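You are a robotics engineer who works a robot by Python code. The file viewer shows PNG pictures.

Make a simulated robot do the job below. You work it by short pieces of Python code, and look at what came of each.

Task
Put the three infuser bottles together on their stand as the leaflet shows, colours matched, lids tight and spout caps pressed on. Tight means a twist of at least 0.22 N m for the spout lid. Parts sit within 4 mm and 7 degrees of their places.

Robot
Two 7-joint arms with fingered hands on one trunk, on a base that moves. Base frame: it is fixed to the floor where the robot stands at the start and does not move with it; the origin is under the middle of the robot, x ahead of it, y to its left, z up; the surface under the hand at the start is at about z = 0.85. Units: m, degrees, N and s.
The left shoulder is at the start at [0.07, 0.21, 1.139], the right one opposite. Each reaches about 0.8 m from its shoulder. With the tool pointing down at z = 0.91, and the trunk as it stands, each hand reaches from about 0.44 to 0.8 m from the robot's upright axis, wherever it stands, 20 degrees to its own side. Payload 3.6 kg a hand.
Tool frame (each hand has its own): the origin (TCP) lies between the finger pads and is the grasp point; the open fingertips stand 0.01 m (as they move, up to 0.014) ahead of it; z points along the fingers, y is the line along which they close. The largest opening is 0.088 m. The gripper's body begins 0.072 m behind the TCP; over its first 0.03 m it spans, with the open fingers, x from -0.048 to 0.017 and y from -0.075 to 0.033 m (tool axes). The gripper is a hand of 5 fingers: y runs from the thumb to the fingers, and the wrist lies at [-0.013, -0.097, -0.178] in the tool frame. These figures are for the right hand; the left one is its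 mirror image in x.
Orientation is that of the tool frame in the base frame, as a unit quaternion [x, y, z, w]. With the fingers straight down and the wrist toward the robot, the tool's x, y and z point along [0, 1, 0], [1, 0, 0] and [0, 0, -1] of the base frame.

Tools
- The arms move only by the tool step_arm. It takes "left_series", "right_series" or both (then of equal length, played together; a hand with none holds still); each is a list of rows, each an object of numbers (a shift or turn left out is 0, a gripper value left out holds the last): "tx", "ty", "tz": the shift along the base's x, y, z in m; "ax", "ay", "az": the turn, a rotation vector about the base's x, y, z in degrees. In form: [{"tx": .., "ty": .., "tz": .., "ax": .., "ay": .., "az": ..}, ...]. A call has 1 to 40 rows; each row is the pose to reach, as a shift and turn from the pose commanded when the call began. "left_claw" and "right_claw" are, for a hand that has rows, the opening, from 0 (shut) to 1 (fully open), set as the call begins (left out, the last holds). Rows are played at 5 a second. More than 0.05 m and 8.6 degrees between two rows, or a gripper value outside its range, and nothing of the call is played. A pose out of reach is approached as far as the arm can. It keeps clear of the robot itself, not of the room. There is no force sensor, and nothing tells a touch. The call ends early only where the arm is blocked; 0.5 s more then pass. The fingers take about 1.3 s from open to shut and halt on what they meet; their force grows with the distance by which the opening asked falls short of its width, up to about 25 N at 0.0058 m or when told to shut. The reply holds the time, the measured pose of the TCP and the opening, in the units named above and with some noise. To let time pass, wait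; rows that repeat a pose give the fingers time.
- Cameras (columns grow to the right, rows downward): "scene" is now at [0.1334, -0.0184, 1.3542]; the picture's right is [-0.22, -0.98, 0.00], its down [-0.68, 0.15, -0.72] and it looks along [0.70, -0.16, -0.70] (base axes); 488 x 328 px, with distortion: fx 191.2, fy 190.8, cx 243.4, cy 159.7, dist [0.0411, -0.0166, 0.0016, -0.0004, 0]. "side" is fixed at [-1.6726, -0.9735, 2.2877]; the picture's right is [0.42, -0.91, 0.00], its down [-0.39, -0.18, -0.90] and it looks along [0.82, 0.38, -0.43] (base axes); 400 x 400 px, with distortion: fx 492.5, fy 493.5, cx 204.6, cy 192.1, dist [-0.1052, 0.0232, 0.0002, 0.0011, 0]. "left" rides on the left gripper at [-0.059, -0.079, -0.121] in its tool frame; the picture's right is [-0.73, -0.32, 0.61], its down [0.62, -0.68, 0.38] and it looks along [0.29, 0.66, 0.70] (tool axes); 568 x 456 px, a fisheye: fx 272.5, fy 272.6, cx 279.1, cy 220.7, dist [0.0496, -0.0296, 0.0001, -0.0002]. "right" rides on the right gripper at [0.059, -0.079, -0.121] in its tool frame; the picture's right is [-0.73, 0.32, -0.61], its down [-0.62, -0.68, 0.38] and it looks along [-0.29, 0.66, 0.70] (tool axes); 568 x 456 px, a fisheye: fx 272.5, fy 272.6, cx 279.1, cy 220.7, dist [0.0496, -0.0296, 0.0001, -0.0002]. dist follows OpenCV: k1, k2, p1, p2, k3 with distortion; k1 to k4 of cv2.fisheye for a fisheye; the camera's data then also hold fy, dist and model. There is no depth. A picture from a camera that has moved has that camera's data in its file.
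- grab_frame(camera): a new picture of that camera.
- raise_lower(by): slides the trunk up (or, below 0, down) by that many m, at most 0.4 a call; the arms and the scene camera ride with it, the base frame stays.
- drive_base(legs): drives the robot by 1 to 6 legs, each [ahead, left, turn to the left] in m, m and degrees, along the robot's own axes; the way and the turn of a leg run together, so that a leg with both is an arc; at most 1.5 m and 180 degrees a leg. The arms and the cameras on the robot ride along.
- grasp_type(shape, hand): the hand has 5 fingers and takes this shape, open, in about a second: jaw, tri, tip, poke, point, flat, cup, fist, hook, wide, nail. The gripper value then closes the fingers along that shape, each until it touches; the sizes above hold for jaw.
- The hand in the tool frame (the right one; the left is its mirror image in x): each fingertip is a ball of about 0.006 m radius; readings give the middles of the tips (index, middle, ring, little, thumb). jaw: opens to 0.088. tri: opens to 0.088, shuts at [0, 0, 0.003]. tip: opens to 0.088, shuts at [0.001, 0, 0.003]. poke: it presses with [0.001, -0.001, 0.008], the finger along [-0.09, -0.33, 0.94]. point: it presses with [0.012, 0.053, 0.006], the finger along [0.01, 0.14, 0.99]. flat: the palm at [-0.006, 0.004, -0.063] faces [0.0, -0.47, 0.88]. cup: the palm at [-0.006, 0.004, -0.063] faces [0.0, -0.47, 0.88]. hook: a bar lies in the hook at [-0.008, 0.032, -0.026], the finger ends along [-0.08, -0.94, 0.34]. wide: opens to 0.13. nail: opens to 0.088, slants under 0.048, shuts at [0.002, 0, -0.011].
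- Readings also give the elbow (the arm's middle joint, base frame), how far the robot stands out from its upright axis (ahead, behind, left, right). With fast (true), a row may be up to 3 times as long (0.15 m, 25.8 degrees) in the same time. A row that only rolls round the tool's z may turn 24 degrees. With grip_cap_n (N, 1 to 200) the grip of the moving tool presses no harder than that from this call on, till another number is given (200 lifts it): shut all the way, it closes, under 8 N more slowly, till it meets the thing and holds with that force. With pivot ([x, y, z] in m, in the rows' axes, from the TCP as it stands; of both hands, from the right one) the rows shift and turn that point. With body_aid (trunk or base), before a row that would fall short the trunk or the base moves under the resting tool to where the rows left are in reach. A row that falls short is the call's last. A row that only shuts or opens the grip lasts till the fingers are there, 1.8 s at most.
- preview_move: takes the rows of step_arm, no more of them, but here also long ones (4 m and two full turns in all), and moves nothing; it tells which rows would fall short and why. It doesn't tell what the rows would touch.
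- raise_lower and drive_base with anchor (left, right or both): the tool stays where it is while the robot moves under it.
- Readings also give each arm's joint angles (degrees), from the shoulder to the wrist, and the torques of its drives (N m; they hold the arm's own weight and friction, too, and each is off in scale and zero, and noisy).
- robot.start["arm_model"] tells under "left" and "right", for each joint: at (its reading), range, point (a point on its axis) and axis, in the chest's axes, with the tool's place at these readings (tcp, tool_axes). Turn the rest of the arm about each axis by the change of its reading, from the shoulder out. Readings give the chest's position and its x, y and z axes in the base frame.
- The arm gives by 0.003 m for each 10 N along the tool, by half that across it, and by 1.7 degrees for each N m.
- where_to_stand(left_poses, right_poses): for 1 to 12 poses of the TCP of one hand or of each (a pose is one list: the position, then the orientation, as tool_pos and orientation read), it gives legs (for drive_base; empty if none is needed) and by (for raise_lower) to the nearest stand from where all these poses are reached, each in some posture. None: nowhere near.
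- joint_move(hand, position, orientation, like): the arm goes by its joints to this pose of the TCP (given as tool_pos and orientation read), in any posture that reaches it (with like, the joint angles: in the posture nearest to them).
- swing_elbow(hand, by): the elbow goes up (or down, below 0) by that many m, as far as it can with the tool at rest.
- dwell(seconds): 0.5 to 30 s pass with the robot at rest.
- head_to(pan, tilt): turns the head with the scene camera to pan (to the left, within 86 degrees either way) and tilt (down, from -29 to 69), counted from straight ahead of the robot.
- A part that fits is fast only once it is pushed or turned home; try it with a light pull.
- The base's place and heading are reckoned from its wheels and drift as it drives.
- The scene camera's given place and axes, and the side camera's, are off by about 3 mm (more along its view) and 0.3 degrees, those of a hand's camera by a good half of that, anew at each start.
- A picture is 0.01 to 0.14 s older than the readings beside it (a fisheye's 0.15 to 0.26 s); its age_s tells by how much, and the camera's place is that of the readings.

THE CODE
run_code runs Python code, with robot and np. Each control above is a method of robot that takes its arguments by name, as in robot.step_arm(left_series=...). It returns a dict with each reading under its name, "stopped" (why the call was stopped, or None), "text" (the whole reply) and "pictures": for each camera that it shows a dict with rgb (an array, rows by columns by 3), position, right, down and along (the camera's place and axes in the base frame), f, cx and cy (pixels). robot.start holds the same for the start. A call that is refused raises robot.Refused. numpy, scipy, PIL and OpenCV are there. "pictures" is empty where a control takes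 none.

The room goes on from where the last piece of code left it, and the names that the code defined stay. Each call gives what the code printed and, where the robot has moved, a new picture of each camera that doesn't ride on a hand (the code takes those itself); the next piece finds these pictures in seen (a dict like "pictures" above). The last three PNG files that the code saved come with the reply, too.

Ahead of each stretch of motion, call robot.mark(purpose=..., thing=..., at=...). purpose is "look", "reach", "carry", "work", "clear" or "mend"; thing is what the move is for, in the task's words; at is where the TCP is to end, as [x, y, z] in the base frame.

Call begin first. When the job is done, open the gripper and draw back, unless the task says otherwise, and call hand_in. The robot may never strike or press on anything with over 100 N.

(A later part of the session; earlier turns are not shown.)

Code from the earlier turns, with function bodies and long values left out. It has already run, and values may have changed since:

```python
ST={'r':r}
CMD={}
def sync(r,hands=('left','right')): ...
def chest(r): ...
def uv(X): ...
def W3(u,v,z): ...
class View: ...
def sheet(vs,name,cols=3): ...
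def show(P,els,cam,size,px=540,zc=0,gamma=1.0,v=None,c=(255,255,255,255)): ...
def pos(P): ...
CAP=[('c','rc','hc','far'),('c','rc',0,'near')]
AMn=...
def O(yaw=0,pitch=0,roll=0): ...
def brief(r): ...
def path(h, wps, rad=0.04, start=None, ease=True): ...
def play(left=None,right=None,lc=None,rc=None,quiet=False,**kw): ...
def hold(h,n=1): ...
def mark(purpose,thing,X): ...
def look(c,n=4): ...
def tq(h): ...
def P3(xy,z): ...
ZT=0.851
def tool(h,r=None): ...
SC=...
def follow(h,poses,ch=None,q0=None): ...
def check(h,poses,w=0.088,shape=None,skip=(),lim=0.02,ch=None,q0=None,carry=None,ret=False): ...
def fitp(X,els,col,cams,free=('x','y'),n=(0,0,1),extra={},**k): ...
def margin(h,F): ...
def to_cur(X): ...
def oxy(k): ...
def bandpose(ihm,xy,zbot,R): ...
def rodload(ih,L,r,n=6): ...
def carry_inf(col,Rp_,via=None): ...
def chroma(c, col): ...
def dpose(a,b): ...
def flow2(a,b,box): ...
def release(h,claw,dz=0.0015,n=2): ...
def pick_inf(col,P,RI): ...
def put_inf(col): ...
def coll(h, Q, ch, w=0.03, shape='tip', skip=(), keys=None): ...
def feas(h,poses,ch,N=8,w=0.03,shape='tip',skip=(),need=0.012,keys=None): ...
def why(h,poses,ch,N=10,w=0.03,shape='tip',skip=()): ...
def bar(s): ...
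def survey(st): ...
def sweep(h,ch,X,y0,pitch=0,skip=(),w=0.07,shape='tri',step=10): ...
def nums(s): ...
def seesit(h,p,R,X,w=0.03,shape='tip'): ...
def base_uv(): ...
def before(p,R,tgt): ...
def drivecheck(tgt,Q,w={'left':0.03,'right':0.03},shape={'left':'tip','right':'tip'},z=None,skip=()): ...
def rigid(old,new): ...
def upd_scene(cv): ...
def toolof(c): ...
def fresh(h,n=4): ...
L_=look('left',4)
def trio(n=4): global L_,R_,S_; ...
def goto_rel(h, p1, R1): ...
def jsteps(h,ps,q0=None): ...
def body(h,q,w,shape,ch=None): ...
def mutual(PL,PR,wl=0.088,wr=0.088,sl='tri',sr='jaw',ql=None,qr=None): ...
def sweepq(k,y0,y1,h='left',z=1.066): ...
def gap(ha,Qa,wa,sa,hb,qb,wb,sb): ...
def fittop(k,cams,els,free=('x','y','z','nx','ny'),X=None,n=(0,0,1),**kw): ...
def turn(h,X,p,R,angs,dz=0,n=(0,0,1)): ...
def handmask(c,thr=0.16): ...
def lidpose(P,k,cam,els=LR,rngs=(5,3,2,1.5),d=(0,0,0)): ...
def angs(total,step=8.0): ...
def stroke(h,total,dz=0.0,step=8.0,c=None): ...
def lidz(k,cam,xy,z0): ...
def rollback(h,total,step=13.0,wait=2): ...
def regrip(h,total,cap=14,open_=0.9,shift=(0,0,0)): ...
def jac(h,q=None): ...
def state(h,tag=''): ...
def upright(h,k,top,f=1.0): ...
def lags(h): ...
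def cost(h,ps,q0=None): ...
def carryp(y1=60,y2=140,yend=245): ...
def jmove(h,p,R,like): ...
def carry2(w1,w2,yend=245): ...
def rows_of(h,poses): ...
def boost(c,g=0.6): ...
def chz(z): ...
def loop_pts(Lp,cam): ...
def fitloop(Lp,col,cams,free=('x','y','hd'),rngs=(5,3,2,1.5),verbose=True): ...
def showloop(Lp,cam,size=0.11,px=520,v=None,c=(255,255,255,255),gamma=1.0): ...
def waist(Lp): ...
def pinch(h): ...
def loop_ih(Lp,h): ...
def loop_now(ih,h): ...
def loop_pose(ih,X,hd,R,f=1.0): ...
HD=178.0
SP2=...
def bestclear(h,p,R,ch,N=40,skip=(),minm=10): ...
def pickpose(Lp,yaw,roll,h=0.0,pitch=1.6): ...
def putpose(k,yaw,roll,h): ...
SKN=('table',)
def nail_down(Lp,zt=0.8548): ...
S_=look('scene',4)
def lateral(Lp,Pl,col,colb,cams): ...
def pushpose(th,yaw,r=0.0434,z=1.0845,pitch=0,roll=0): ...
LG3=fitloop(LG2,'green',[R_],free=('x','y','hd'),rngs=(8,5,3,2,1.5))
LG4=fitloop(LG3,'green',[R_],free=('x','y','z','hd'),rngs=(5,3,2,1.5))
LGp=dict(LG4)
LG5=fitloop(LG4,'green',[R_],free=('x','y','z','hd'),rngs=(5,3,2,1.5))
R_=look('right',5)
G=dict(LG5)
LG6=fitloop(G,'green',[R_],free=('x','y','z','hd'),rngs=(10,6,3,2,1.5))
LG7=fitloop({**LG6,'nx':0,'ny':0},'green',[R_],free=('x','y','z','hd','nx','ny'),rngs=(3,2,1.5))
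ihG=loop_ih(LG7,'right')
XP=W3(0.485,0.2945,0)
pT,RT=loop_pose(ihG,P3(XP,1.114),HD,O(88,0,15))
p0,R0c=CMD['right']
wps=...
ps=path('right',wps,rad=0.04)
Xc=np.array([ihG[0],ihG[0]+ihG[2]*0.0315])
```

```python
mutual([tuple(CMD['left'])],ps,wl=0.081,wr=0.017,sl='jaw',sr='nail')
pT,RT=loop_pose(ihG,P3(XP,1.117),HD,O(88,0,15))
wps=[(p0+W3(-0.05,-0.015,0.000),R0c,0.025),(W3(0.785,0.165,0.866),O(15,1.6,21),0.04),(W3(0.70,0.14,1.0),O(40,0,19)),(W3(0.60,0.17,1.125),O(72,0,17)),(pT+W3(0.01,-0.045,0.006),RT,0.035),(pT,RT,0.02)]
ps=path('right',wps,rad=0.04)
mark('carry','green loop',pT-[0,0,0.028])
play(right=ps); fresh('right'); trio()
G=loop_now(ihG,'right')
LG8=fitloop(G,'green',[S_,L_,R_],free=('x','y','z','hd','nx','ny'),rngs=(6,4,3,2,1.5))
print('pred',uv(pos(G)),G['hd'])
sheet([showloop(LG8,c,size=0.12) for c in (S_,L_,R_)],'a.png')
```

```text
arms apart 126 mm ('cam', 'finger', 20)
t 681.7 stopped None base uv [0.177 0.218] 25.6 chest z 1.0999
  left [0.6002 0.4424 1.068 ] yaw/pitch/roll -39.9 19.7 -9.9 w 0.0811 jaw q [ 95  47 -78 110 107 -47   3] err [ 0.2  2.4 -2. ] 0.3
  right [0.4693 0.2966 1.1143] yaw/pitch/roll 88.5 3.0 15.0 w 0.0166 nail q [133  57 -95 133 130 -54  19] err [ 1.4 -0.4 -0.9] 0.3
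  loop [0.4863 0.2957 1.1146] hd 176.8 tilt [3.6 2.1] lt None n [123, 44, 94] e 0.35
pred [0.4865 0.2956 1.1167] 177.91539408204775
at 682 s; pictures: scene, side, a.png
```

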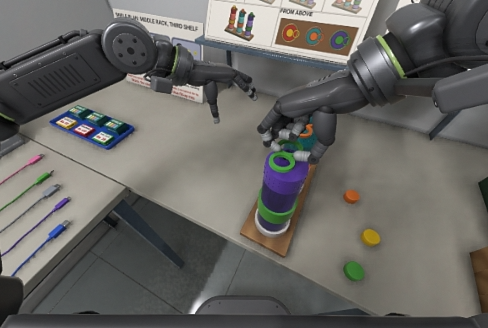

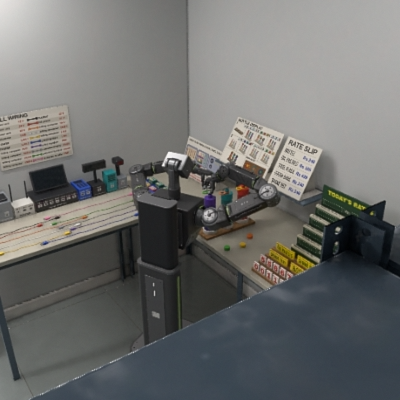

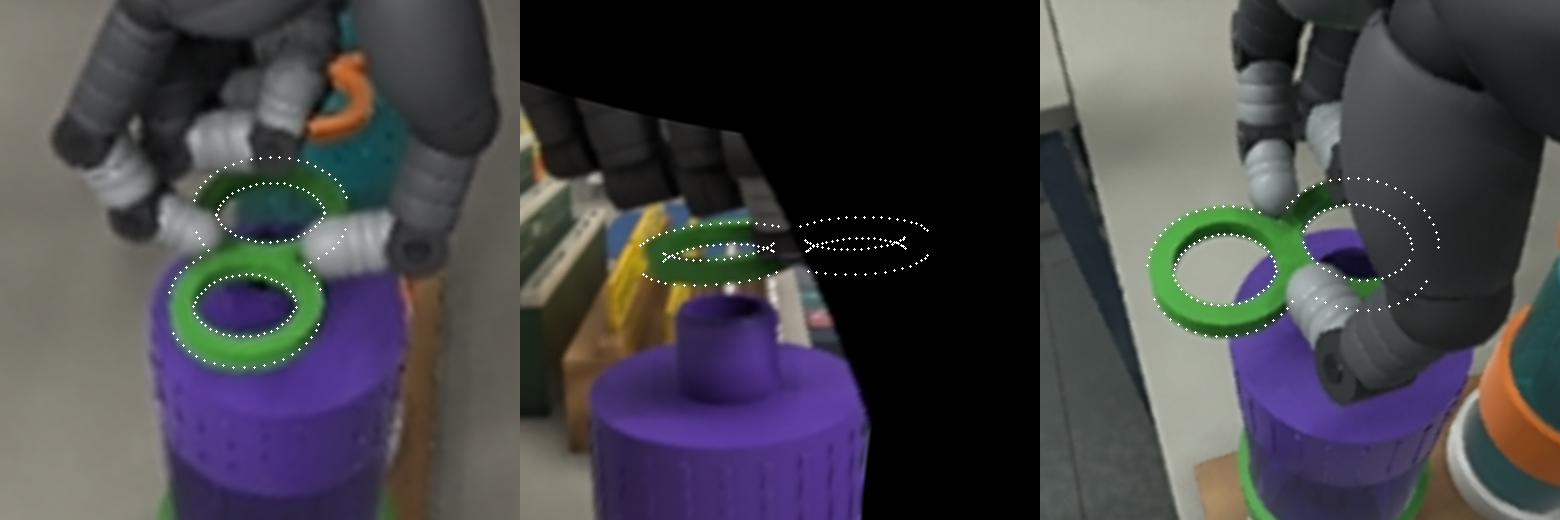

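```python
Sb,Lb,Rb=[boost(c) for c in (S_,L_,R_)]
PP=fitp(P3(XP,1.048),SP2,'purple',[Sb,Lb,Rb],free=('x','y','z'))
for c in (Sb,Lb,Rb): 
    q=fitp(pos(PP),SP2,'purple',[c],free=('x','y'))
    a=fitloop(LG8,'green',[c],free=('x','y'))
s=lateral(LG8,PP,'green','purple',[Sb,Lb,Rb])
vs=[]
for c in (Sb,Lb,Rb):
    v=View(c,P3(XP,1.098),0.09,520); show(PP,SP2,c,0.09,v=v); showloop(LG8,c,v=v,c=(255,255,0,255)); vs.append(v)
sheet(vs,'a.png')
```

```text
x=0.5666(0.1) y=0.0164(0.2) z=1.0480(0.1) n [47, 103, 38] e 0.44 
  at [0.4851 0.2933 1.048 ] tilt [0. 0.]
x=0.5657(0.1) y=0.0170(0.1) n [50] e 0.16 
  at [0.484  0.2933 1.048 ] tilt [0. 0.]
  loop [0.4855 0.2955 1.1146] hd 176.8 tilt [3.6 2.1] lt None n [109] e 0.24
x=0.5667(0.1) y=0.0166(0.2) n [104] e 0.38 
  at [0.4851 0.2935 1.048 ] tilt [0. 0.]
  loop [0.4852 0.2944 1.1146] hd 176.8 tilt [3.6 2.1] lt None n [49] e 0.26
x=0.5667(0.2) y=0.0158(0.2) n [44] e 0.45 
  at [0.4854 0.2928 1.048 ] tilt [0. 0.]
  loop [0.4864 0.2958 1.1146] hd 176.8 tilt [3.6 2.1] lt None n [80] e 0.21
   scene right axis [ 0.1  -0.99] offset -2.1 mm n [50]
   left right axis [-1.   -0.02] offset -0.2 mm n [99]
   right right axis [ 0.88 -0.47] offset -0.8 mm n [44]
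  loop minus spout [0.2 2.1]
at 682 s; pictures: a.png
```

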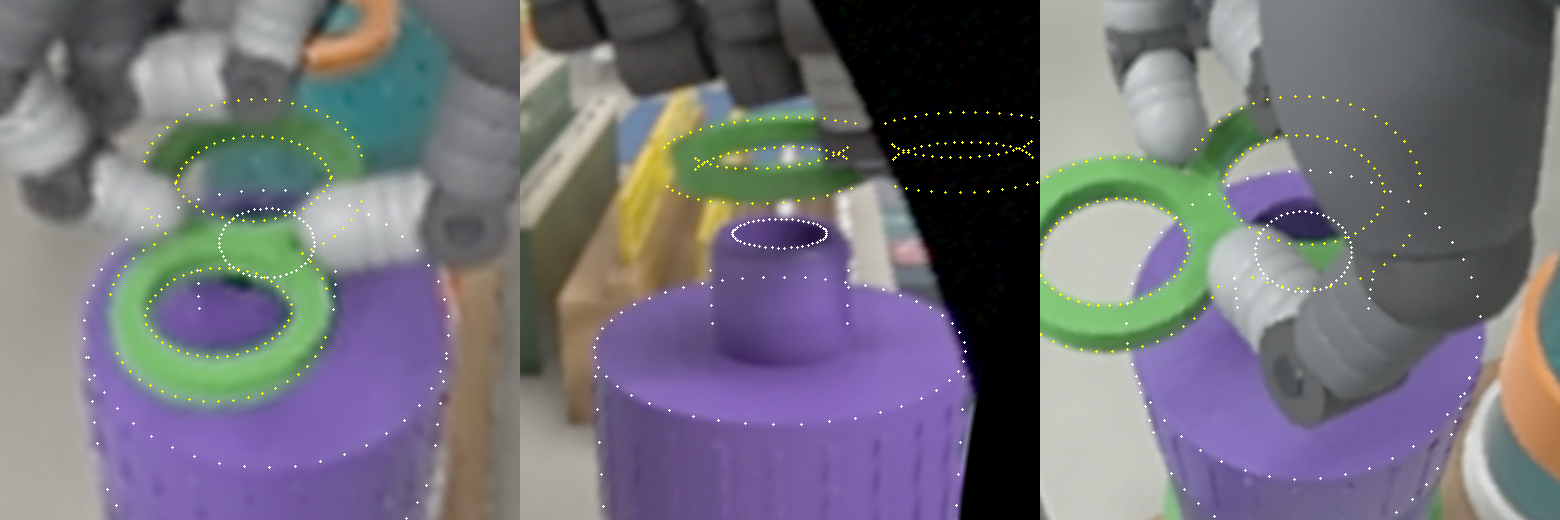

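```python
ihG=loop_ih(LG8,'right')
tgt=pos(LG8)-W3(0.0002,0.0019,0); tgt[2]=1.1055
p1,R1=loop_pose(ihG,tgt,HD,tool('right')[1])
pc,Rc=goto_rel('right',p1,R1)
p0,R0c=CMD['right']
play(right=path('right',[(pc+[0,0,0.003],Rc,0.004,2.0),(pc,Rc,0.003)],rad=0.001)); fresh('right'); trio()
Sb,Lb,Rb=[boost(c) for c in (S_,L_,R_)]
G=loop_now(ihG,'right')
LG9=fitloop(G,'green',[Sb,Lb,Rb],free=('x','y','z','hd','nx','ny'),rngs=(4,3,2,1.5))
s=lateral(LG9,PP,'green','purple',[Sb,Lb,Rb])
vs=[]
for c in (Sb,Lb,Rb):
    v=View(c,P3(XP,1.098),0.09,520); show(PP,SP2,c,0.09,v=v); showloop(LG9,c,v=v,c=(255,255,0,255)); vs.append(v)
sheet(vs,'a.png')
```

```text
t 683.0 stopped None base uv [0.177 0.218] 25.6 chest z 1.0999
  left [0.6004 0.4423 1.068 ] yaw/pitch/roll -39.9 19.7 -9.9 w 0.0811 jaw q [ 95  47 -78 110 107 -47   3] err [ 0.4  2.3 -2. ] 0.3
  right [0.4686 0.2957 1.1043] yaw/pitch/roll 90.3 5.4 11.4 w 0.0166 nail q [132  59 -95 136 126 -52  19] err [ 0.9  0.9 -0.8] 0.3
Traceback (most recent call last):
  File "code222", line 7, in <module>
    play(right=path('right',[(pc+[0,0,0.003],Rc,0.004,2.0),(pc,Rc,0.003)],rad=0.001)); fresh('right'); trio()
                                                                                                       ~~~~^^
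  File "code114", line 8, in trio
    S_=look('scene',n+2); L_=look('left',n); R_=look('right',n); return S_,L_,R_
  File "code16", line 61, in look
    P=avg(c,n); feat(P); Q=intr(corr(P,MOUNT[c]),c,PAR); Q['raw']=P; Q['name']=c; Q['st']=ST['r']; return Q
                                ~~~~^^^^^^^^^^^^
  File "code13", line 29, in corr
    R=Rc(c); p=c['position']+R@m[:3]; R=R@Rot.from_rotvec(m[3:]).as_matrix()
TypeError: 'scipy.spatial.transform._rotation.Rotation' object is not callable
at 683 s; pictures: scene, side
```

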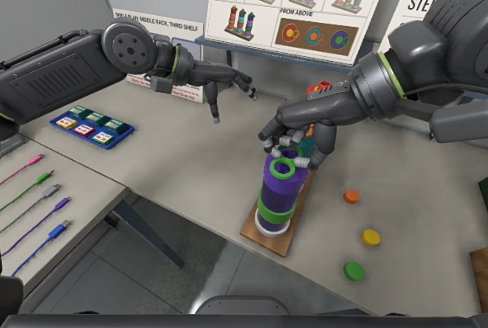

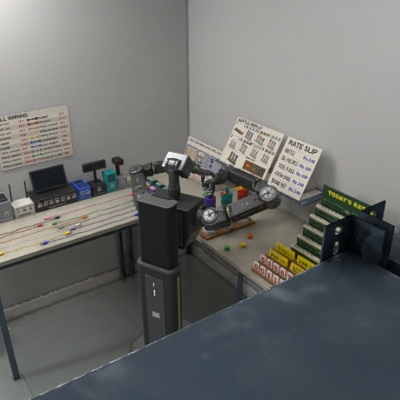

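```python
import linecache,re
Ls=linecache.getlines('code3'); i=[k for k,l in enumerate(Ls) if l.startswith('def Rc')][0]
j=i+1
while Ls[j].startswith(' '): j+=1
src=''.join(Ls[i:j]); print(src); exec(src)
# any other helper that I may have shadowed?
defs=set()
for k in list(linecache.cache):
    if k.startswith('code'):
        for l in linecache.getlines(k):
            m=re.match(r'def (\w+)',l)
            if m: defs.add(m.group(1))
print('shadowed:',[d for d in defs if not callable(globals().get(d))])
fresh('right'); trio()
Sb,Lb,Rb=[boost(c) for c in (S_,L_,R_)]
G=loop_now(ihG,'right')
LG9=fitloop(G,'green',[Sb,Lb,Rb],free=('x','y','z','hd','nx','ny'),rngs=(4,3,2,1.5))
s=lateral(LG9,PP,'green','purple',[Sb,Lb,Rb])
vs=[]
for c in (Sb,Lb,Rb):
    v=View(c,P3(XP,1.098),0.09,520); show(PP,SP2,c,0.09,v=v); showloop(LG9,c,v=v,c=(255,255,0,255)); vs.append(v)
sheet(vs,'a.png')
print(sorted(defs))
```

```text
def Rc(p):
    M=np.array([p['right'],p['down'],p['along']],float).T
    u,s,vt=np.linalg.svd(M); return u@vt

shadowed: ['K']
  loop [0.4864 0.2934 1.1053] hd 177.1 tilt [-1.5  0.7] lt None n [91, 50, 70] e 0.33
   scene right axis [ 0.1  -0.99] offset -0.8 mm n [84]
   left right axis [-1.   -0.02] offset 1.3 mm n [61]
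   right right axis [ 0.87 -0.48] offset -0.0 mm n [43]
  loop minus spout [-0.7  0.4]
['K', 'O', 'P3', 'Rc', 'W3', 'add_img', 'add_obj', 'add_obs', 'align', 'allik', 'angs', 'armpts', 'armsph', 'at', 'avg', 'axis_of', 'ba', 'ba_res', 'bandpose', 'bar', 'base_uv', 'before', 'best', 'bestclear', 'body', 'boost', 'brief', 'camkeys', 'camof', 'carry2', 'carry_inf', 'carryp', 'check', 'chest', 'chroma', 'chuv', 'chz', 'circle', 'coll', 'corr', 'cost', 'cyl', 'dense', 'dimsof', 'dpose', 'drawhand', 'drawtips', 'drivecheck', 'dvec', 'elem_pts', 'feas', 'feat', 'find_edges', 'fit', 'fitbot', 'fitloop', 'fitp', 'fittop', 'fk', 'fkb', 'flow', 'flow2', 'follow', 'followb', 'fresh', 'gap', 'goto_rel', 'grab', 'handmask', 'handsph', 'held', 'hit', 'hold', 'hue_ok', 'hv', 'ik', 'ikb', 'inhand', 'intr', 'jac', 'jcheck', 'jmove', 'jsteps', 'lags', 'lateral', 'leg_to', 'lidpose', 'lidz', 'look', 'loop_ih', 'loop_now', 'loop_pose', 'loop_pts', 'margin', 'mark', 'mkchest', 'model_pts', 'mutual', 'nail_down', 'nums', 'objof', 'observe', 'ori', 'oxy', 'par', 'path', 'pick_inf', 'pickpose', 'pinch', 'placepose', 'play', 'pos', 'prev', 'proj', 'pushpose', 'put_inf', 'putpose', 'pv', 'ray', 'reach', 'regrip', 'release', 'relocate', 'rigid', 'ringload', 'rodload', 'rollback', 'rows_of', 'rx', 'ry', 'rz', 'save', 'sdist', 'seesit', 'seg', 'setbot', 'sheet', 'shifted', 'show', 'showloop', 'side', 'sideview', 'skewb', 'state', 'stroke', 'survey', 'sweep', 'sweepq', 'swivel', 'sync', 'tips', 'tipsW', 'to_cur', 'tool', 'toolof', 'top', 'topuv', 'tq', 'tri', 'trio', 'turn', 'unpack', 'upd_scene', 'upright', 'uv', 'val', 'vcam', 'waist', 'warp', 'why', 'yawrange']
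at 683 s; pictures: a.png
```

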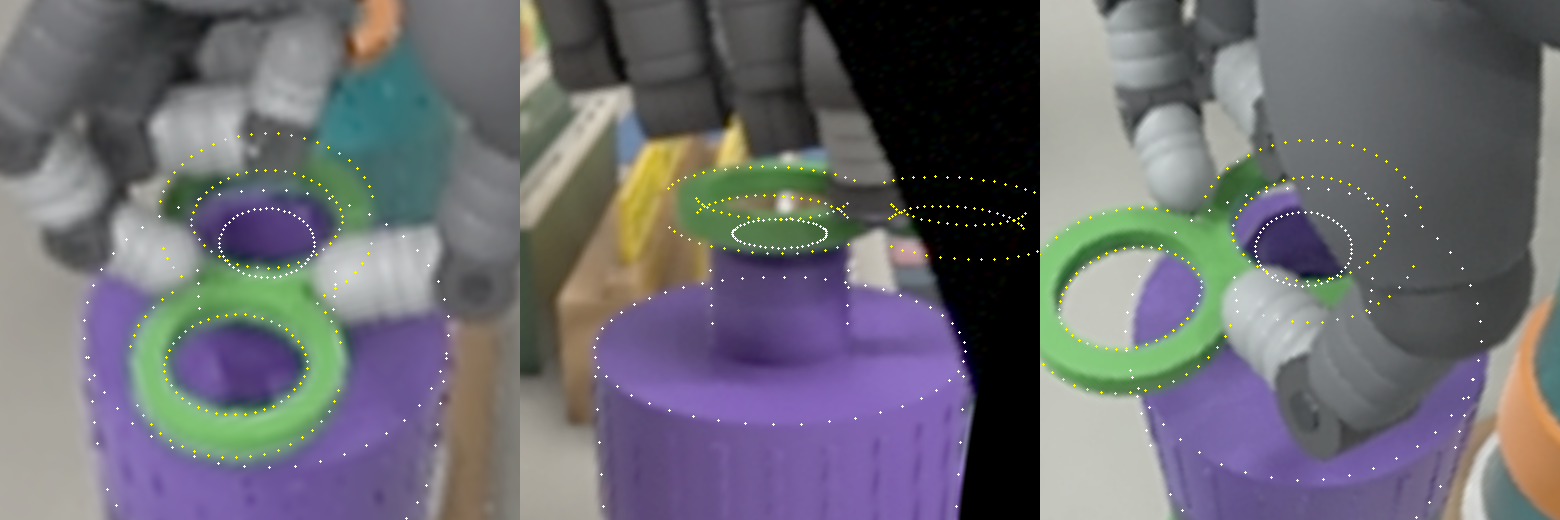

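```python
ihG=loop_ih(LG9,'right')
p0,R0c=CMD['right']; t0=tq('right').copy()
d=W3(0.0005,-0.0002,1.0905-1.1053)
play(right=path('right',[(p0+d*[1,1,0.25],R0c,0.004),(p0+d,R0c,0.005)],rad=0.001)); fresh('right'); print((tq('right')-t0).round(2)); trio()
Sb,Lb,Rb=[boost(c) for c in (S_,L_,R_)]
G=loop_now(ihG,'right'); print('pred',uv(pos(G)))
LG10=fitloop(G,'green',[Sb,Lb,Rb],free=('x','y','z','hd','nx','ny'),rngs=(4,3,2,1.5))
q=fitp(pos(PP),SP2,'purple',[Sb,Lb],free=('x','y'))
vs=[]
for c in (Sb,Lb,Rb):
    v=View(c,P3(XP,1.098),0.09,520); show(PP,SP2,c,0.09,v=v); showloop(LG10,c,v=v,c=(255,255,0,255)); vs.append(v)
sheet(vs,'a.png')
```

```text
t 684.4 stopped None base uv [0.177 0.218] 25.6 chest z 1.1001
  left [0.6003 0.4424 1.0679] yaw/pitch/roll -39.9 19.7 -9.9 w 0.0811 jaw q [ 95  47 -78 110 107 -47   3] err [ 0.3  2.4 -2.1] 0.3
  right [0.4685 0.2954 1.0879] yaw/pitch/roll 90.1 5.3 11.5 w 0.0166 nail q [132  59 -98 138 124 -50  19] err [ 0.3  0.8 -2.4] 0.4
[ 0.19 -0.74  0.26  0.14  0.04  0.02  0.03]
pred [0.486  0.2928 1.0915]
  loop [0.4863 0.2942 1.0898] hd 178.2 tilt [-0.4 -1.7] lt None n [80, 23, 76] e 0.30
x=0.5669(0.2) y=0.0170(0.2) n [75, 52] e 0.40 
  at [0.4851 0.2939 1.048 ] tilt [0. 0.]
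at 684 s; pictures: scene, side, a.png
```

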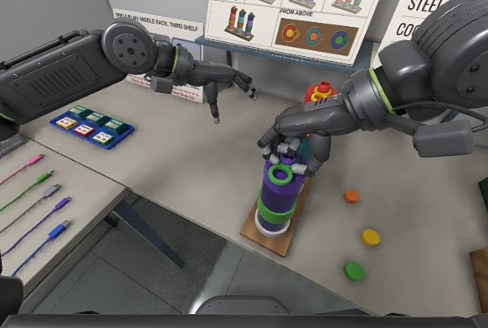

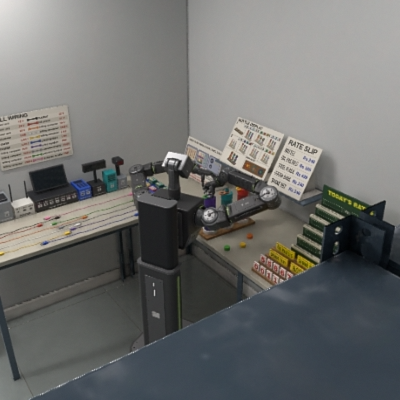

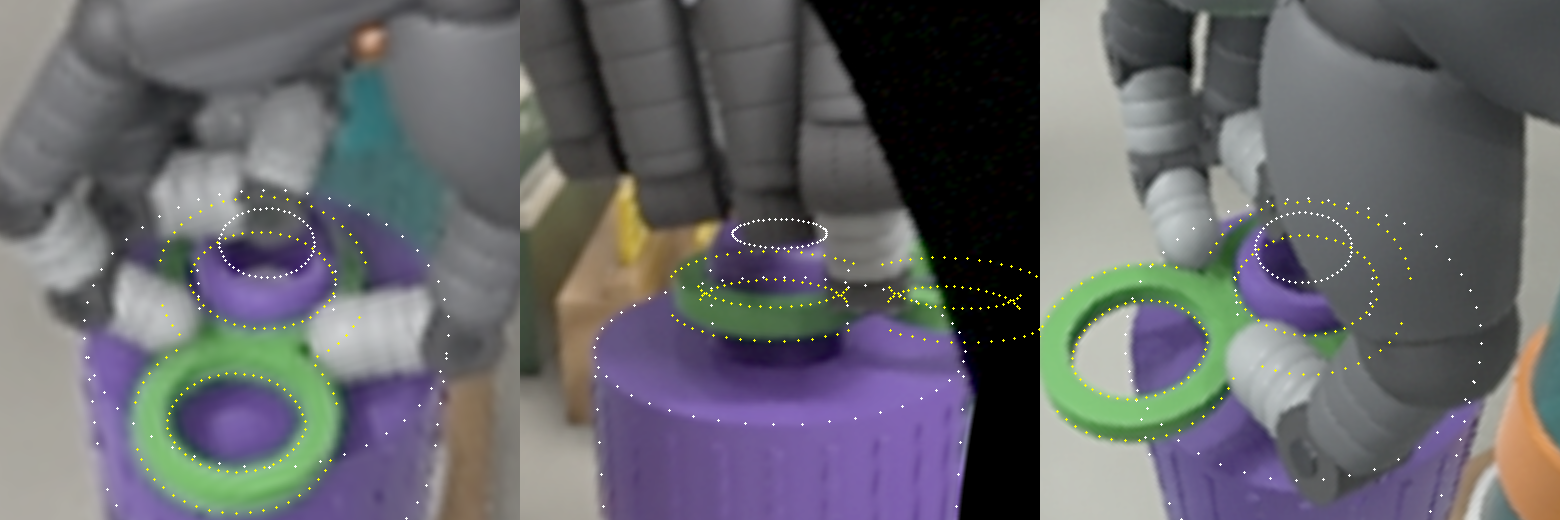

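```python
p0,R0c=CMD['right']
mark('clear','green loop',p0+[0,0,0.03])
play(right=[(p0+[0,0,0.001],R0c),(p0+[0,0,0.004],R0c),(p0+[0,0,0.006],R0c),(p0+[0,0,0.014],R0c),(p0+[0,0,0.026],R0c),(p0+[0,0,0.032],R0c)],rc=0.38); fresh('right'); trio()
Sb,Lb,Rb=[boost(c) for c in (S_,L_,R_)]
G=dict(LG10); G['z']=1.083; G['nx']=G['ny']=0
LG11=fitloop(G,'green',[Sb,Lb,Rb],free=('x','y','z','hd'),rngs=(6,4,3,2,1.5))
for c in (Sb,Rb): fitloop(LG11,'green',[c],free=('x','y','hd'))
q=fitp(pos(PP),SP2,'purple',[Sb,Lb],free=('x','y'))
vs=[]
for c in (Sb,Lb,Rb):
    v=View(c,P3(XP,1.09),0.11,520); showloop(LG11,c,v=v,c=(255,255,0,255)); vs.append(v)
sheet(vs,'a.png')
```

```text
t 686.9 stopped None base uv [0.177 0.218] 25.6 chest z 1.1001
  left [0.6002 0.4423 1.068 ] yaw/pitch/roll -39.9 19.7 -9.9 w 0.0811 jaw q [ 95  47 -78 110 107 -47   3] err [ 0.2  2.3 -2. ] 0.3
  right [0.4682 0.2949 1.1203] yaw/pitch/roll 90.2 5.2 11.4 w 0.0341 nail q [134  58 -94 134 129 -54  18] err [ 0.   0.3 -2. ] 0.3
  loop [0.4856 0.2932 1.0828] hd 177.7 tilt [0. 0.] lt None n [94, 38, 70] e 0.24
  loop [0.4853 0.2933 1.0828] hd 177.1 tilt [0. 0.] lt None n [98] e 0.21
  loop [0.4858 0.2955 1.0828] hd 182.0 tilt [0. 0.] lt None n [69] e 0.15
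x=0.5665(0.1) y=0.0166(0.1) n [114, 88] e 0.32 
  at [0.4849 0.2934 1.048 ] tilt [0. 0.]
at 687 s; pictures: scene, side, a.png
```

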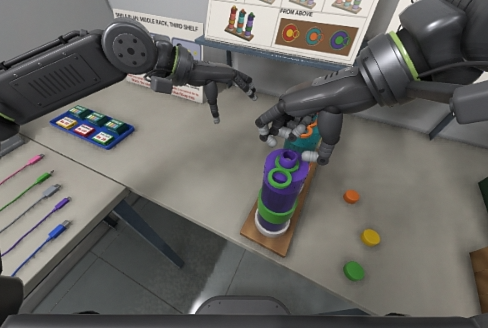

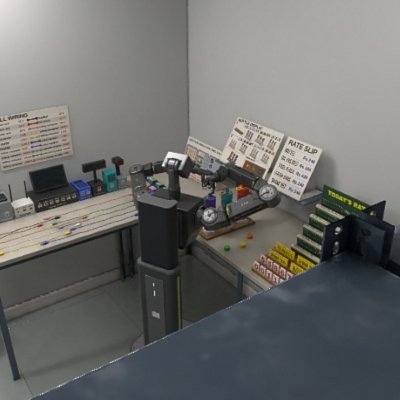

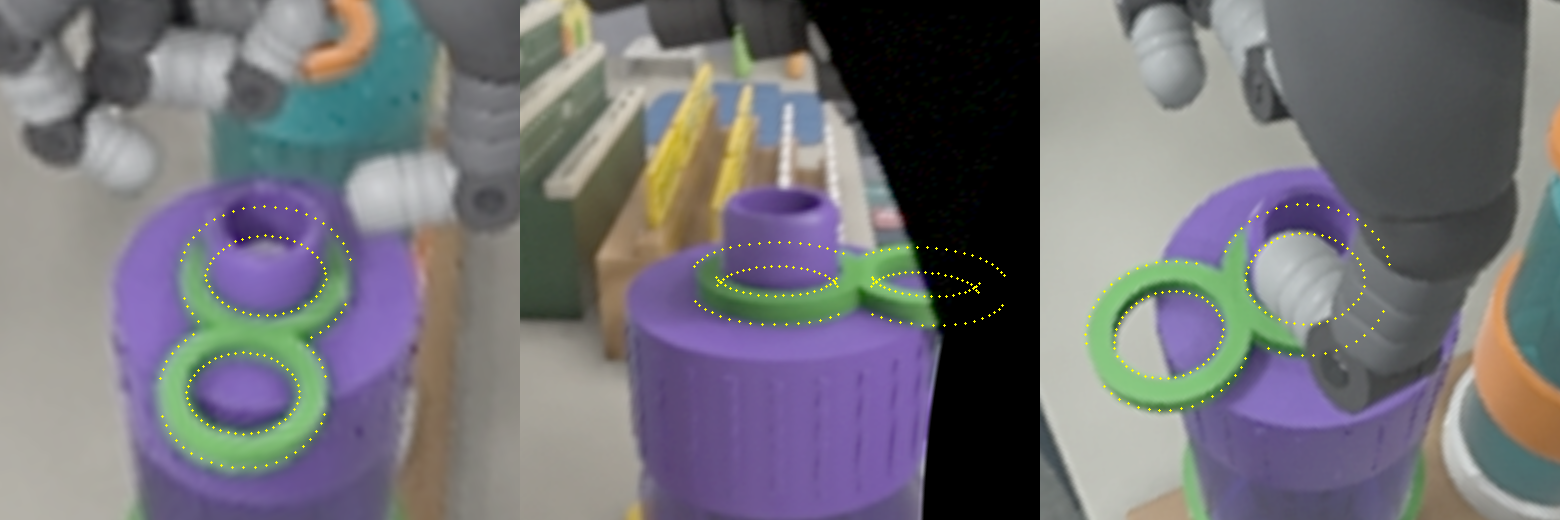

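```python
CP={}
for k in ('orange','yellow','green'):
    X=oxy('cap_'+k); CP[k]=fitp(P3(X,ZT),CAP,k,[S_],free=('x','y'),rngs=(6,4,3,2,1.5)); print(k,uv(X))
sheet([show(CP[k],CAP,S_,0.08,zc=0.009) for k in CP],'a.png')
SPO={'yellow':W3(0.7145,0.2853,0),'orange':W3(0.5985,0.2895,0),'green':W3(0.485,0.2935,0)}
SC['red.loop']=SC['teal.loop']; print(SC['teal.loop']); del SC['red.loop']
c0,C0=chest(ST['r'])
yaws=list(range(0,200,15))
print('yaw      ',yaws)
for z in (1.10,1.18,1.26):
    print('trunk',z)
    for k in CP:
        s,Q,cl=feas('right',[(P3(pos(CP[k]),0.866),O(y)) for y in yaws],chz(z),N=10,w=0.05,shape='tri',skip=('cap_'+k,))
        print('  pick %-7s'%k,s.round().astype(int).tolist())
    for k,b in (('yellow','red'),('orange','teal'),('green','purple')):
        s,Q,cl=feas('right',[(P3(SPO[k],1.105),O(y)) for y in yaws],chz(z),N=10,w=0.05,shape='tri',skip=(b,))
        print('  put  %-7s'%b,s.round().astype(int).tolist())
```

```text
x=0.6207(0.1) y=-0.2043(0.1) n [48] e 0.05 
  at [0.6408 0.1279 0.851 ] tilt [0. 0.]
orange [0.6413 0.1278]
x=0.5169(0.1) y=-0.2015(0.1) n [47] e 0.06 
  at [0.5491 0.0791 0.851 ] tilt [0. 0.]
yellow [0.5491 0.079 ]
x=0.4540(0.2) y=-0.1350(0.2) n [48] e 0.27 
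  at [0.4616 0.1061 0.851 ] tilt [0. 0.]
green [0.4619 0.1064]
('b', 0.55, 0.62, 0.27, 0.308, 1.082, 1.087)
yaw       [0, 15, 30, 45, 60, 75, 90, 105, 120, 135, 150, 165, 180, 195]
trunk 1.1
  pick orange  [-1, -1, -1, 4, 9, 14, 20, 25, 19, 12, 7, 3, 1, -1]
  pick yellow  [-1, -1, -1, -1, -1, -1, 3, 7, 11, 13, 1, -1, -1, -1]
  pick green   [-1, -1, -1, -1, -1, -1, -1, -1, -1, -1, -1, -1, 1, 1]
  put  red     [3, 7, 18, 13, 14, 19, 18, 12, 2, -1, -1, -1, -1, -1]
  put  teal    [4, 9, 10, 9, 4, 2, 2, 1, 1, 1, -1, -1, -1, -1]
  put  purple  [2, 4, 3, 4, 4, 6, 9, 13, 18, 14, 8, 1, -1, -1]
trunk 1.18
  pick orange  [4, 5, 7, 10, 15, 20, 25, 30, 25, 21, 13, 6, 5, 4]
  pick yellow  [-1, -1, -1, -1, -1, 4, 9, 13, 17, 20, 12, 11, 12, 9]
  pick green   [-1, -1, -1, -1, -1, -1, -1, -1, -1, 2, 5, 6, 7, 7]
  put  red     [7, 11, 16, 22, 29, 27, 21, 18, 4, 1, -1, -1, -1, -1]
  put  teal    [10, 9, 8, 8, 11, 14, 19, 25, 21, 13, 3, 1, -1, -1]
  put  purple  [2, -1, -1, -1, -1, -1, -1, 5, 10, 15, 17, 11, 3, 1]
trunk 1.26
  pick orange  [10, 15, 17, 20, 24, 29, 34, 40, 31, 21, 19, 16, 12, 9]
  pick yellow  [2, 3, 5, 8, 11, 15, 19, 23, 26, 29, 12, 15, 15, 9]
  pick green   [-1, -1, -1, -1, -1, 3, 5, 8, 11, 13, 15, 17, 17, 10]
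  put  red     [6, 7, 17, 26, 30, 32, 29, 27, 19, 7, 1, -1, -1, -1]
  put  teal    [5, 5, 4, 4, 7, 11, 16, 21, 27, 24, 13, 5, 3, 1]
  put  purple  [-1, -1, -1, -1, -1, -1, -1, -1, 6, 11, 16, 7, 1, 1]
at 687 s; pictures: a.png
```

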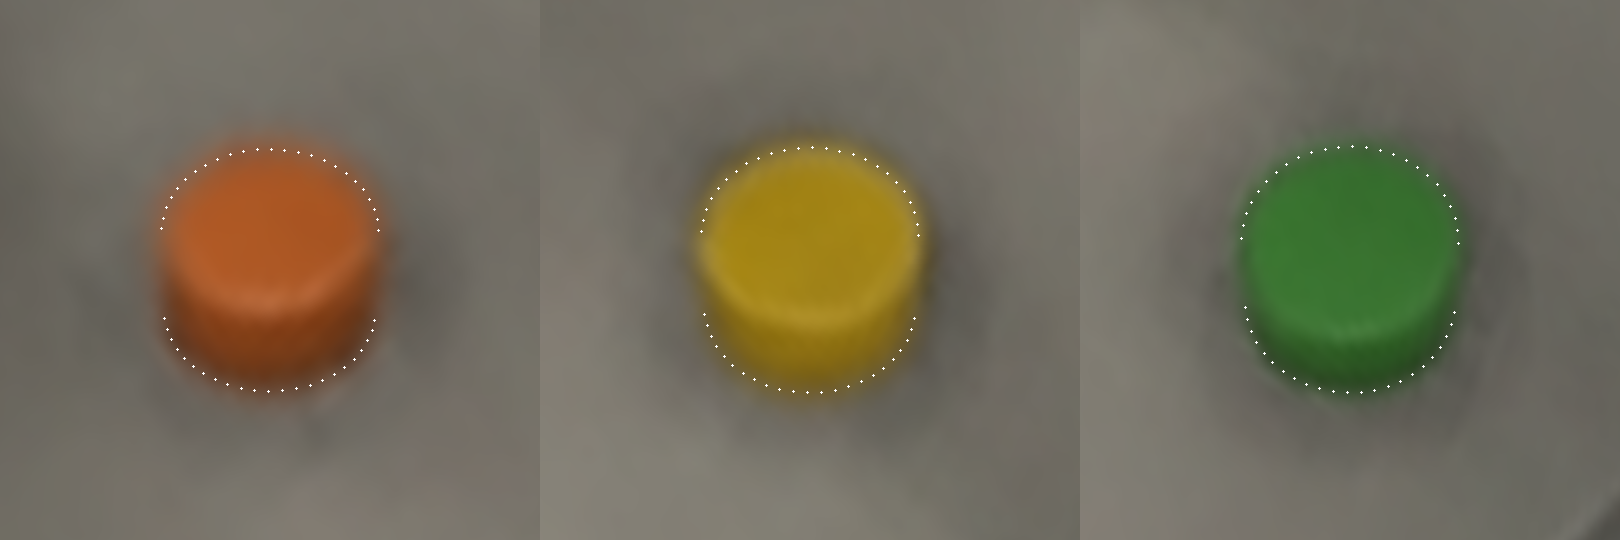

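```python
fw=C0[:,0].copy(); fw[2]=0; fw/=np.linalg.norm(fw); print(uv(fw))
print('yaw           ',yaws)
for back,z in ((0.08,1.10),(0.14,1.10),(0.20,1.10),(0.12,1.18)):
    ch=(np.array([c0[0],c0[1],z])-fw*back,C0); print('back',back,'trunk',z,'left margin',feas('left',[tuple(CMD['left'])],ch,N=10,w=0.08,shape='jaw')[0].round())
    for k in CP:
        s,Q,cl=feas('right',[(P3(pos(CP[k]),0.866),O(y)) for y in yaws],ch,N=10,w=0.05,shape='tri',skip=('cap_'+k,))
        print('  pick %-7s'%k,s.round().astype(int).tolist())
    for k,b in (('yellow','red'),('orange','teal'),('green','purple')):
        s,Q,cl=feas('right',[(P3(SPO[k],1.105),O(y)) for y in yaws],ch,N=10,w=0.05,shape='tri',skip=(b,))
        print('  put  %-7s'%b,s.round().astype(int).tolist())
```

```text
[0.9028 0.4301 0.    ]
yaw            [0, 15, 30, 45, 60, 75, 90, 105, 120, 135, 150, 165, 180, 195]
back 0.08 trunk 1.1 left margin [25.]
  pick orange  [8, 10, 16, 20, 25, 30, 31, 23, 15, 7, 1, -1, -1, -1]
  pick yellow  [-1, -1, -1, -1, 5, 10, 16, 21, 15, 6, 1, 1, 1, -1]
  pick green   [-1, -1, -1, -1, -1, -1, -1, 2, 7, 11, 14, 10, 6, 2]
  put  red     [9, 13, 19, 18, 21, 23, 4, 1, -1, -1, -1, -1, -1, -1]
  put  teal    [3, 2, 4, 9, 19, 26, 25, 16, 10, 1, -1, -1, -1, -1]
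  put  purple  [5, 6, 6, 10, 15, 20, 24, 26, 14, 5, 1, -1, -1, -1]
back 0.14 trunk 1.1 left margin [30.]
  pick orange  [4, 15, 27, 33, 38, 37, 32, 23, 15, 4, -1, -1, -1, -1]
  pick yellow  [4, 6, 8, 11, 16, 22, 28, 21, 19, 11, 6, 2, -1, -1]
  pick green   [-1, -1, -1, -1, -1, 3, 8, 13, 19, 16, 9, 10, 7, 4]
  put  red     [7, 15, 21, 23, 20, 15, 1, -1, -1, -1, -1, -1, -1, -1]
  put  teal    [2, 2, 4, 10, 17, 20, 17, 7, 1, -1, -1, -1, -1, -1]
  put  purple  [2, 4, 6, 10, 15, 16, 13, 12, 7, 1, -1, -1, -1, -1]
back 0.2 trunk 1.1 left margin [17.]
  pick orange  [20, 24, 28, 36, 40, 35, 28, 17, 4, -1, -1, -1, -1, -1]
  pick yellow  [11, 18, 20, 24, 29, 35, 30, 21, 12, 3, 1, -1, -1, -1]
  pick green   [3, 2, 3, 6, 10, 15, 20, 26, 26, 20, 13, 8, 4, 1]
  put  red     [3, 14, 17, 11, -1, -1, -1, -1, -1, -1, -1, -1, -1, -1]
  put  teal    [7, 4, 8, 14, 17, 16, 10, 1, -1, -1, -1, -1, -1, -1]
  put  purple  [6, 10, 15, 16, 18, 23, 23, 18, 10, 1, -1, -1, -1, -1]
back 0.12 trunk 1.18 left margin [30.]
  pick orange  [14, 24, 30, 34, 39, 43, 36, 30, 22, 13, 4, 1, -1, -1]
  pick yellow  [6, 8, 10, 13, 18, 23, 29, 34, 25, 18, 13, 6, 1, 1]
  pick green   [-1, -1, -1, -1, 1, 6, 10, 15, 20, 24, 20, 17, 10, 4]
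  put  red     [7, 15, 26, 25, 24, 27, 10, 1, -1, -1, -1, -1, -1, -1]
  put  teal    [3, 16, 10, 11, 19, 24, 23, 19, 13, 1, -1, -1, -1, -1]
  put  purple  [7, 10, 13, 14, 17, 20, 24, 30, 26, 17, 7, 1, -1, -1]
at 687 s; pictures: none, as the robot has not moved
```

```python
YP={'green':(148,142),'yellow':(115,80),'orange':(100,110)}
poses=[]
for k,(a,b) in YP.items():
    poses+=[list(P3(pos(CP[k]),0.866))+list(O(a).as_quat()),list(P3(SPO[k],1.10))+list(O(b).as_quat())]
r=robot.where_to_stand(right_poses=[[float(x) for x in p] for p in poses],left_poses=[[float(x) for x in list(CMD['left'][0])+list(CMD['left'][1].as_quat())]]); print(r['text'][:500] if r else r)
for z in (1.22,1.25,1.28):
    ch=chz(z); print('trunk',z,'left',feas('left',[tuple(CMD['left'])],ch,N=12,w=0.08,shape='jaw')[0].round())
    p,R=CMD['right']; st=(p+[0,0,z-c0[2]],R); q=np.array(ST['r']['right_joint angles'])
    for k,(a,b) in YP.items():
        X=pos(CP[k]); Y=SPO[k]
        ps=path('right',[(P3(X+W3(0.02,0.03,0),1.12),O((a+90)/2+10)),(P3(X,0.93),O(a)),(P3(X,0.866),O(a))],start=st)
        F=follow('right',ps,ch,q); print(k,'pick',margin('right',F),F[-1][0].round().astype(int).tolist()); q=check('right',ps,w=0.05,shape='tri',ch=ch,q0=q,skip=('cap_'+k,'table'),lim=0.03); st=ps[-1]
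        ps=path('right',[(P3(X,0.93),O(a)),(P3(X*0.6+Y*0.4,1.13),O((a+b)/2)),(P3(Y,1.135),O(b)),(P3(Y,1.10),O(b))],start=st)
        F=follow('right',ps,ch,q); print(k,'put',margin('right',F),F[-1][0].round().astype(int).tolist()); q=check('right',ps,w=0.032,shape='tri',ch=ch,q0=q,skip=('cap_'+k,'table'),lim=0.03); st=(P3(Y,1.14),O(b))
```

```text
legs: []
by: 0.1
trunk 1.22 left [32.]
green pick (1.0, 4) [80, 82, -123, 135, 99, -51, -85]
right 13 rows; ik fails [5, 6, 7, 8, 9] q end [80, 82, -123, 135, 99, -51, -85] | 
green put (1.0, 4) [106, 50, -95, 129, 127, -61, -45]
right 11 rows; ik fails [2, 3, 4, 5] q end [106, 50, -95, 129, 127, -61, -45] | purple.spout:thumb 4@10, purple.lid:tip 9@10, purple.neck:tip 26@10
yellow pick (3.833598674524353, 6) [89, 92, -127, 124, 110, -43, -79]
right 12 rows; ik fails [] q end [89, 92, -127, 124, 110, -43, -79] | purple.spout:tip 27@0
yellow put (11.329421976849488, 4) [108, 58, -102, 106, 105, -54, -9]
right 13 rows; ik fails [] q end [108, 58, -102, 106, 105, -54, -9] | red.spout:thumb 4@12, red.lid:tip 9@12, red.neck:tip 26@12
orange pick (10.7945604253581, 6) [82, 79, -116, 111, 114, -36, -65]
right 11 rows; ik fails [] q end [82, 79, -116, 111, 114, -36, -65] | red.spout:tip 24@1
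orange put (14.267499575367566, 6) [107, 58, -98, 120, 117, -57, -29]
right 11 rows; ik fails [] q end [107, 58, -98, 120, 117, -57, -29] | teal.spout:thumb 2@10, teal.loop:tip 4@10, teal.lid:tip 9@10, teal.neck:tip 26@10
trunk 1.25 left [32.]
green pick (1.0, 4) [77, 78, -125, 130, 98, -46, -87]
right 13 rows; ik fails [3, 4, 5, 6, 7, 8] q end [77, 78, -125, 130, 98, -46, -87] | 
green put (1.0, 4) [103, 50, -99, 130, 123, -58, -46]
right 11 rows; ik fails [3, 4, 5] q end [103, 50, -99, 130, 123, -58, -46] | purple.spout:thumb 4@10, purple.lid:tip 9@10, purple.neck:tip 26@10
yellow pick (7.577170804004609, 6) [86, 87, -130, 120, 112, -37, -83]
right 12 rows; ik fails [] q end [86, 87, -130, 120, 112, -37, -83] | purple.spout:tip 27@0
yellow put (12.323658576513651, 4) [106, 58, -106, 107, 103, -49, -9]
right 13 rows; ik fails [] q end [106, 58, -106, 107, 103, -49, -9] | red.spout:thumb 4@12, red.lid:tip 9@12, red.neck:tip 26@12
orange pick (14.977373299245372, 6) [80, 76, -118, 108, 118, -31, -70]
right 11 rows; ik fails [] q end [80, 76, -118, 108, 118, -31, -70] | red.spout:tip 24@1
orange put (18.520968412562645, 6) [105, 59, -103, 120, 115, -53, -30]
right 11 rows; ik fails [] q end [105, 59, -103, 120, 115, -53, -30] | teal.spout:thumb 2@10, teal.loop:tip 4@10, teal.lid:tip 9@10, teal.neck:tip 26@10
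trunk 1.28 left [34.]
green pick (1.0, 4) [73, 74, -126, 126, 98, -41, -89]
right 13 rows; ik fails [3, 4, 5, 6, 7] q end [73, 74, -126, 126, 98, -41, -89] | 
green put (1.0, 4) [101, 50, -102, 131, 119, -54, -47]
right 11 rows; ik fails [4, 5] q end [101, 50, -102, 131, 119, -54, -47] | purple.spout:thumb 4@10, purple.lid:tip 9@10, purple.neck:tip 26@10
yellow pick (8.102883242074057, 4) [82, 82, -132, 116, 117, -31, -89]
right 12 rows; ik fails [] q end [82, 82, -132, 116, 117, -31, -89] | purple.spout:tip 27@0
yellow put (13.436585542300861, 4) [105, 57, -110, 107, 102, -44, -10]
right 13 rows; ik fails [] q end [105, 57, -110, 107, 102, -44, -10] | red.spout:thumb 4@12, red.lid:tip 9@12, red.neck:tip 26@12
orange pick (19.364767252866848, 6) [76, 72, -120, 103, 122, -27, -76]
right 11 rows; ik fails [] q end [76, 72, -120, 103, 122, -27, -76] | red.spout:tip 24@1
orange put (20.84986905635975, 4) [105, 58, -108, 121, 113, -48, -32]
right 11 rows; ik fails [] q end [105, 58, -108, 121, 113, -48, -32] | teal.spout:thumb 2@10, teal.loop:tip 4@10, teal.lid:tip 9@10, teal.neck:tip 26@10
at 687 s; pictures: scene, side
```

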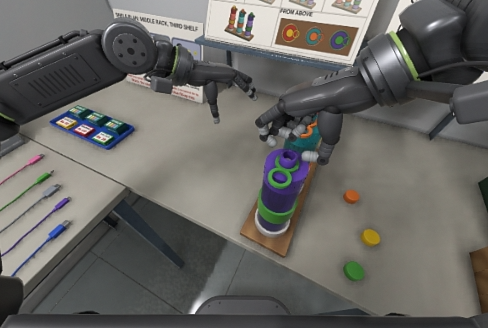

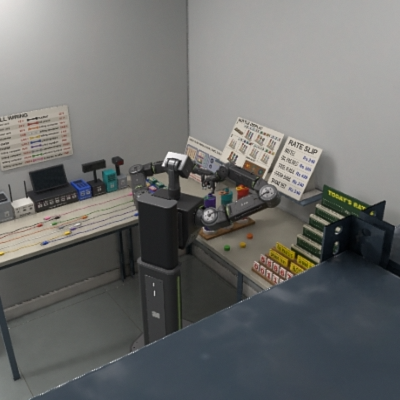

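```python
def capseq(back,z,YP,order):
    ch=(np.array([c0[0],c0[1],z])-fw*back,C0); print('back',back,'trunk',z,'left',feas('left',[tuple(CMD['left'])],ch,N=12,w=0.08,shape='jaw')[0].round())
    p,R=CMD['right']; q=np.array(ST['r']['right_joint angles']); st=(p+[0,0,z-c0[2]]-fw*back,R); ya=90
    for k in order:
        a,b=YP[k]; X=pos(CP[k]); Y=SPO[k]
        ps=path('right',[(P3(X*0.7+0.3*st[0]+W3(0.02,0,0),1.10),O((a+ya)/2)),(P3(X,0.93),O(a)),(P3(X,0.866),O(a))],start=st)
        F=follow('right',ps,ch,q); m1=margin('right',F); q1=F[-1][0]
        ps=path('right',[(P3(X,0.91),O(a)),(P3(X*0.6+Y*0.4+W3(0.02,0,0),1.12),O((a+b)/2)),(P3(Y,1.135),O(b)),(P3(Y,1.10),O(b))],start=ps[-1])
        F=follow('right',ps,ch,q1); q=F[-1][0]; st=(P3(Y,1.14),O(b)); ya=b
        print('  ',k,'pick %.0f j%d'%m1,q1.round().astype(int).tolist(),'put %.0f j%d'%margin('right',F),q.round().astype(int).tolist())
for back,z in ((0.13,1.10),(0.16,1.10),(0.13,1.17),(0.16,1.17)):
    capseq(back,z,{'green':(120,95),'yellow':(85,55),'orange':(70,75)},('green','orange','yellow'))
print(AMn['right']['rg'])
```

```text
back 0.13 trunk 1.1 left [30.]
   green pick 8 j6 [100, 81, -113, 128, 116, -57, -61] put 7 j6 [125, 45, -100, 109, 122, -60, -7]
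   orange pick 12 j6 [104, 70, -117, 104, 102, -39, -18] put 13 j6 [123, 43, -104, 92, 115, -61, -1]
   yellow pick 11 j6 [107, 86, -119, 120, 106, -47, -35] put 12 j6 [119, 34, -107, 68, 111, -62, 2]
back 0.16 trunk 1.1 left [26.]
   green pick 8 j6 [99, 76, -111, 121, 118, -57, -63] put 7 j6 [123, 42, -101, 102, 123, -61, -12]
   orange pick 12 j6 [102, 65, -116, 96, 107, -39, -22] put 13 j6 [121, 39, -105, 84, 117, -61, -7]
   yellow pick 12 j6 [105, 81, -117, 114, 109, -46, -37] put 13 j6 [116, 28, -107, 55, 114, -63, -5]
back 0.13 trunk 1.17 left [33.]
   green pick 10 j4 [93, 77, -120, 123, 112, -46, -67] put 16 j6 [120, 47, -106, 115, 115, -51, -6]
   orange pick 21 j6 [96, 66, -121, 100, 102, -29, -21] put 23 j6 [119, 45, -110, 99, 109, -52, 1]
   yellow pick 20 j6 [100, 82, -126, 116, 105, -34, -40] put 21 j6 [115, 37, -112, 75, 107, -52, 6]
back 0.16 trunk 1.17 left [31.]
   green pick 10 j4 [92, 73, -117, 117, 116, -47, -69] put 15 j6 [118, 44, -106, 108, 117, -52, -11]
   orange pick 21 j6 [94, 62, -118, 92, 108, -30, -27] put 23 j6 [117, 41, -110, 90, 113, -52, -5]
   yellow pick 21 j6 [98, 77, -123, 110, 110, -34, -43] put 22 j6 [113, 31, -112, 63, 112, -53, -1]
[[ -66.  170.]
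 [ -23.  147.]
 [-147.  147.]
 [   2.  144.]
 [-164.  164.]
 [ -81.   81.]
 [-172.  172.]]
at 687 s; pictures: none, as the robot has not moved
```

```python
mark('reach','green spout cap',P3(pos(CP['green']),0.866))
r=robot.raise_lower(by=0.07,anchor='left'); ST['r']=r; sync(r); brief(r)
r=robot.drive_base(legs=[[-0.16,0,0]],anchor='left'); ST['r']=r; sync(r); brief(r)
trio()
old={k:pos(CP[k]) for k in CP}
CQ={}
for k in CP: CQ[k]=fitp(pos(CP[k]),CAP,k,[S_],free=('x','y'),rngs=(6,4,3,2,1.5))
Sb,Lb,Rb=[boost(c) for c in (S_,L_,R_)]
LD={}
for k,b in (('yellow','red'),('orange','teal'),('green','purple')):
    print(b,uv(SPO[k])); LD[k]=fitp(P3(SPO[k],1.048),SP2,b,[Sb,Lb],free=('x','y','z'),rngs=(6,4,3,2,1.5))
sheet([show(CQ[k],CAP,S_,0.08,zc=0.009,px=400) for k in CP]+[show(LD[k],SP2,Sb,0.11,zc=0.035,px=400) for k in LD]+[show(LD[k],SP2,Lb,0.11,zc=0.035,px=400) for k in LD],'a.png')
```

```text
t 688.6 stopped None base uv [0.177 0.218] 25.6 chest z 1.1673
  left [0.6006 0.4421 1.0676] yaw/pitch/roll -39.9 19.7 -9.9 w 0.0811 jaw q [ 89  48 -83 113 101 -39   1] err [0. 0. 0.] 0.0
  right [0.4704 0.2945 1.1894] yaw/pitch/roll 90.2 5.2 11.6 w 0.0341 nail q [135  58 -95 134 130 -54  17] err [0. 0. 0.] 0.0
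t 692.5 stopped None base uv [0.031 0.15 ] 25.3 chest z 1.1752
  left [0.5988 0.4409 1.0682] yaw/pitch/roll -40.0 19.7 -9.9 w 0.0811 jaw q [ 84  26 -73  64 115 -55 -32] err [0. 0. 0.] 0.0
  right [0.3248 0.2238 1.19  ] yaw/pitch/roll 90.2 5.4 11.6 w 0.0341 nail q [134  58 -95 135 129 -53  18] err [0. 0. 0.] 0.0
x=0.6398(0.4) y=-0.2016(0.6) n [12] e 0.14 
  at [0.6561 0.1396 0.851 ] tilt [0. 0.]
x=0.5231(0.2) y=-0.2113(0.2) n [25] e 0.05 
  at [0.5594 0.0737 0.851 ] tilt [0. 0.]
x=0.4517(0.1) y=-0.1360(0.2) n [48] e 0.14 
  at [0.4601 0.104  0.851 ] tilt [0. 0.]
red [0.7145 0.2853 0.    ]
x=0.7603(0.3) y=-0.1030(0.6) z=1.0504(0.2) n [78, 101] e 0.39 
  at [0.7125 0.2848 1.0504] tilt [0. 0.]
teal [0.5985 0.2895 0.    ]
x=0.6623(0.1) y=-0.0412(0.3) z=1.0506(0.1) n [0, 98] e 0.21 
  at [0.5967 0.2902 1.0506] tilt [0. 0.]
purple [0.485  0.2935 0.    ]
x=0.5652(0.1) y=0.0177(0.2) z=1.0503(0.1) n [28, 92] e 0.26 
  at [0.4832 0.2937 1.0503] tilt [0. 0.]
at 692 s; pictures: scene, side, a.png
```

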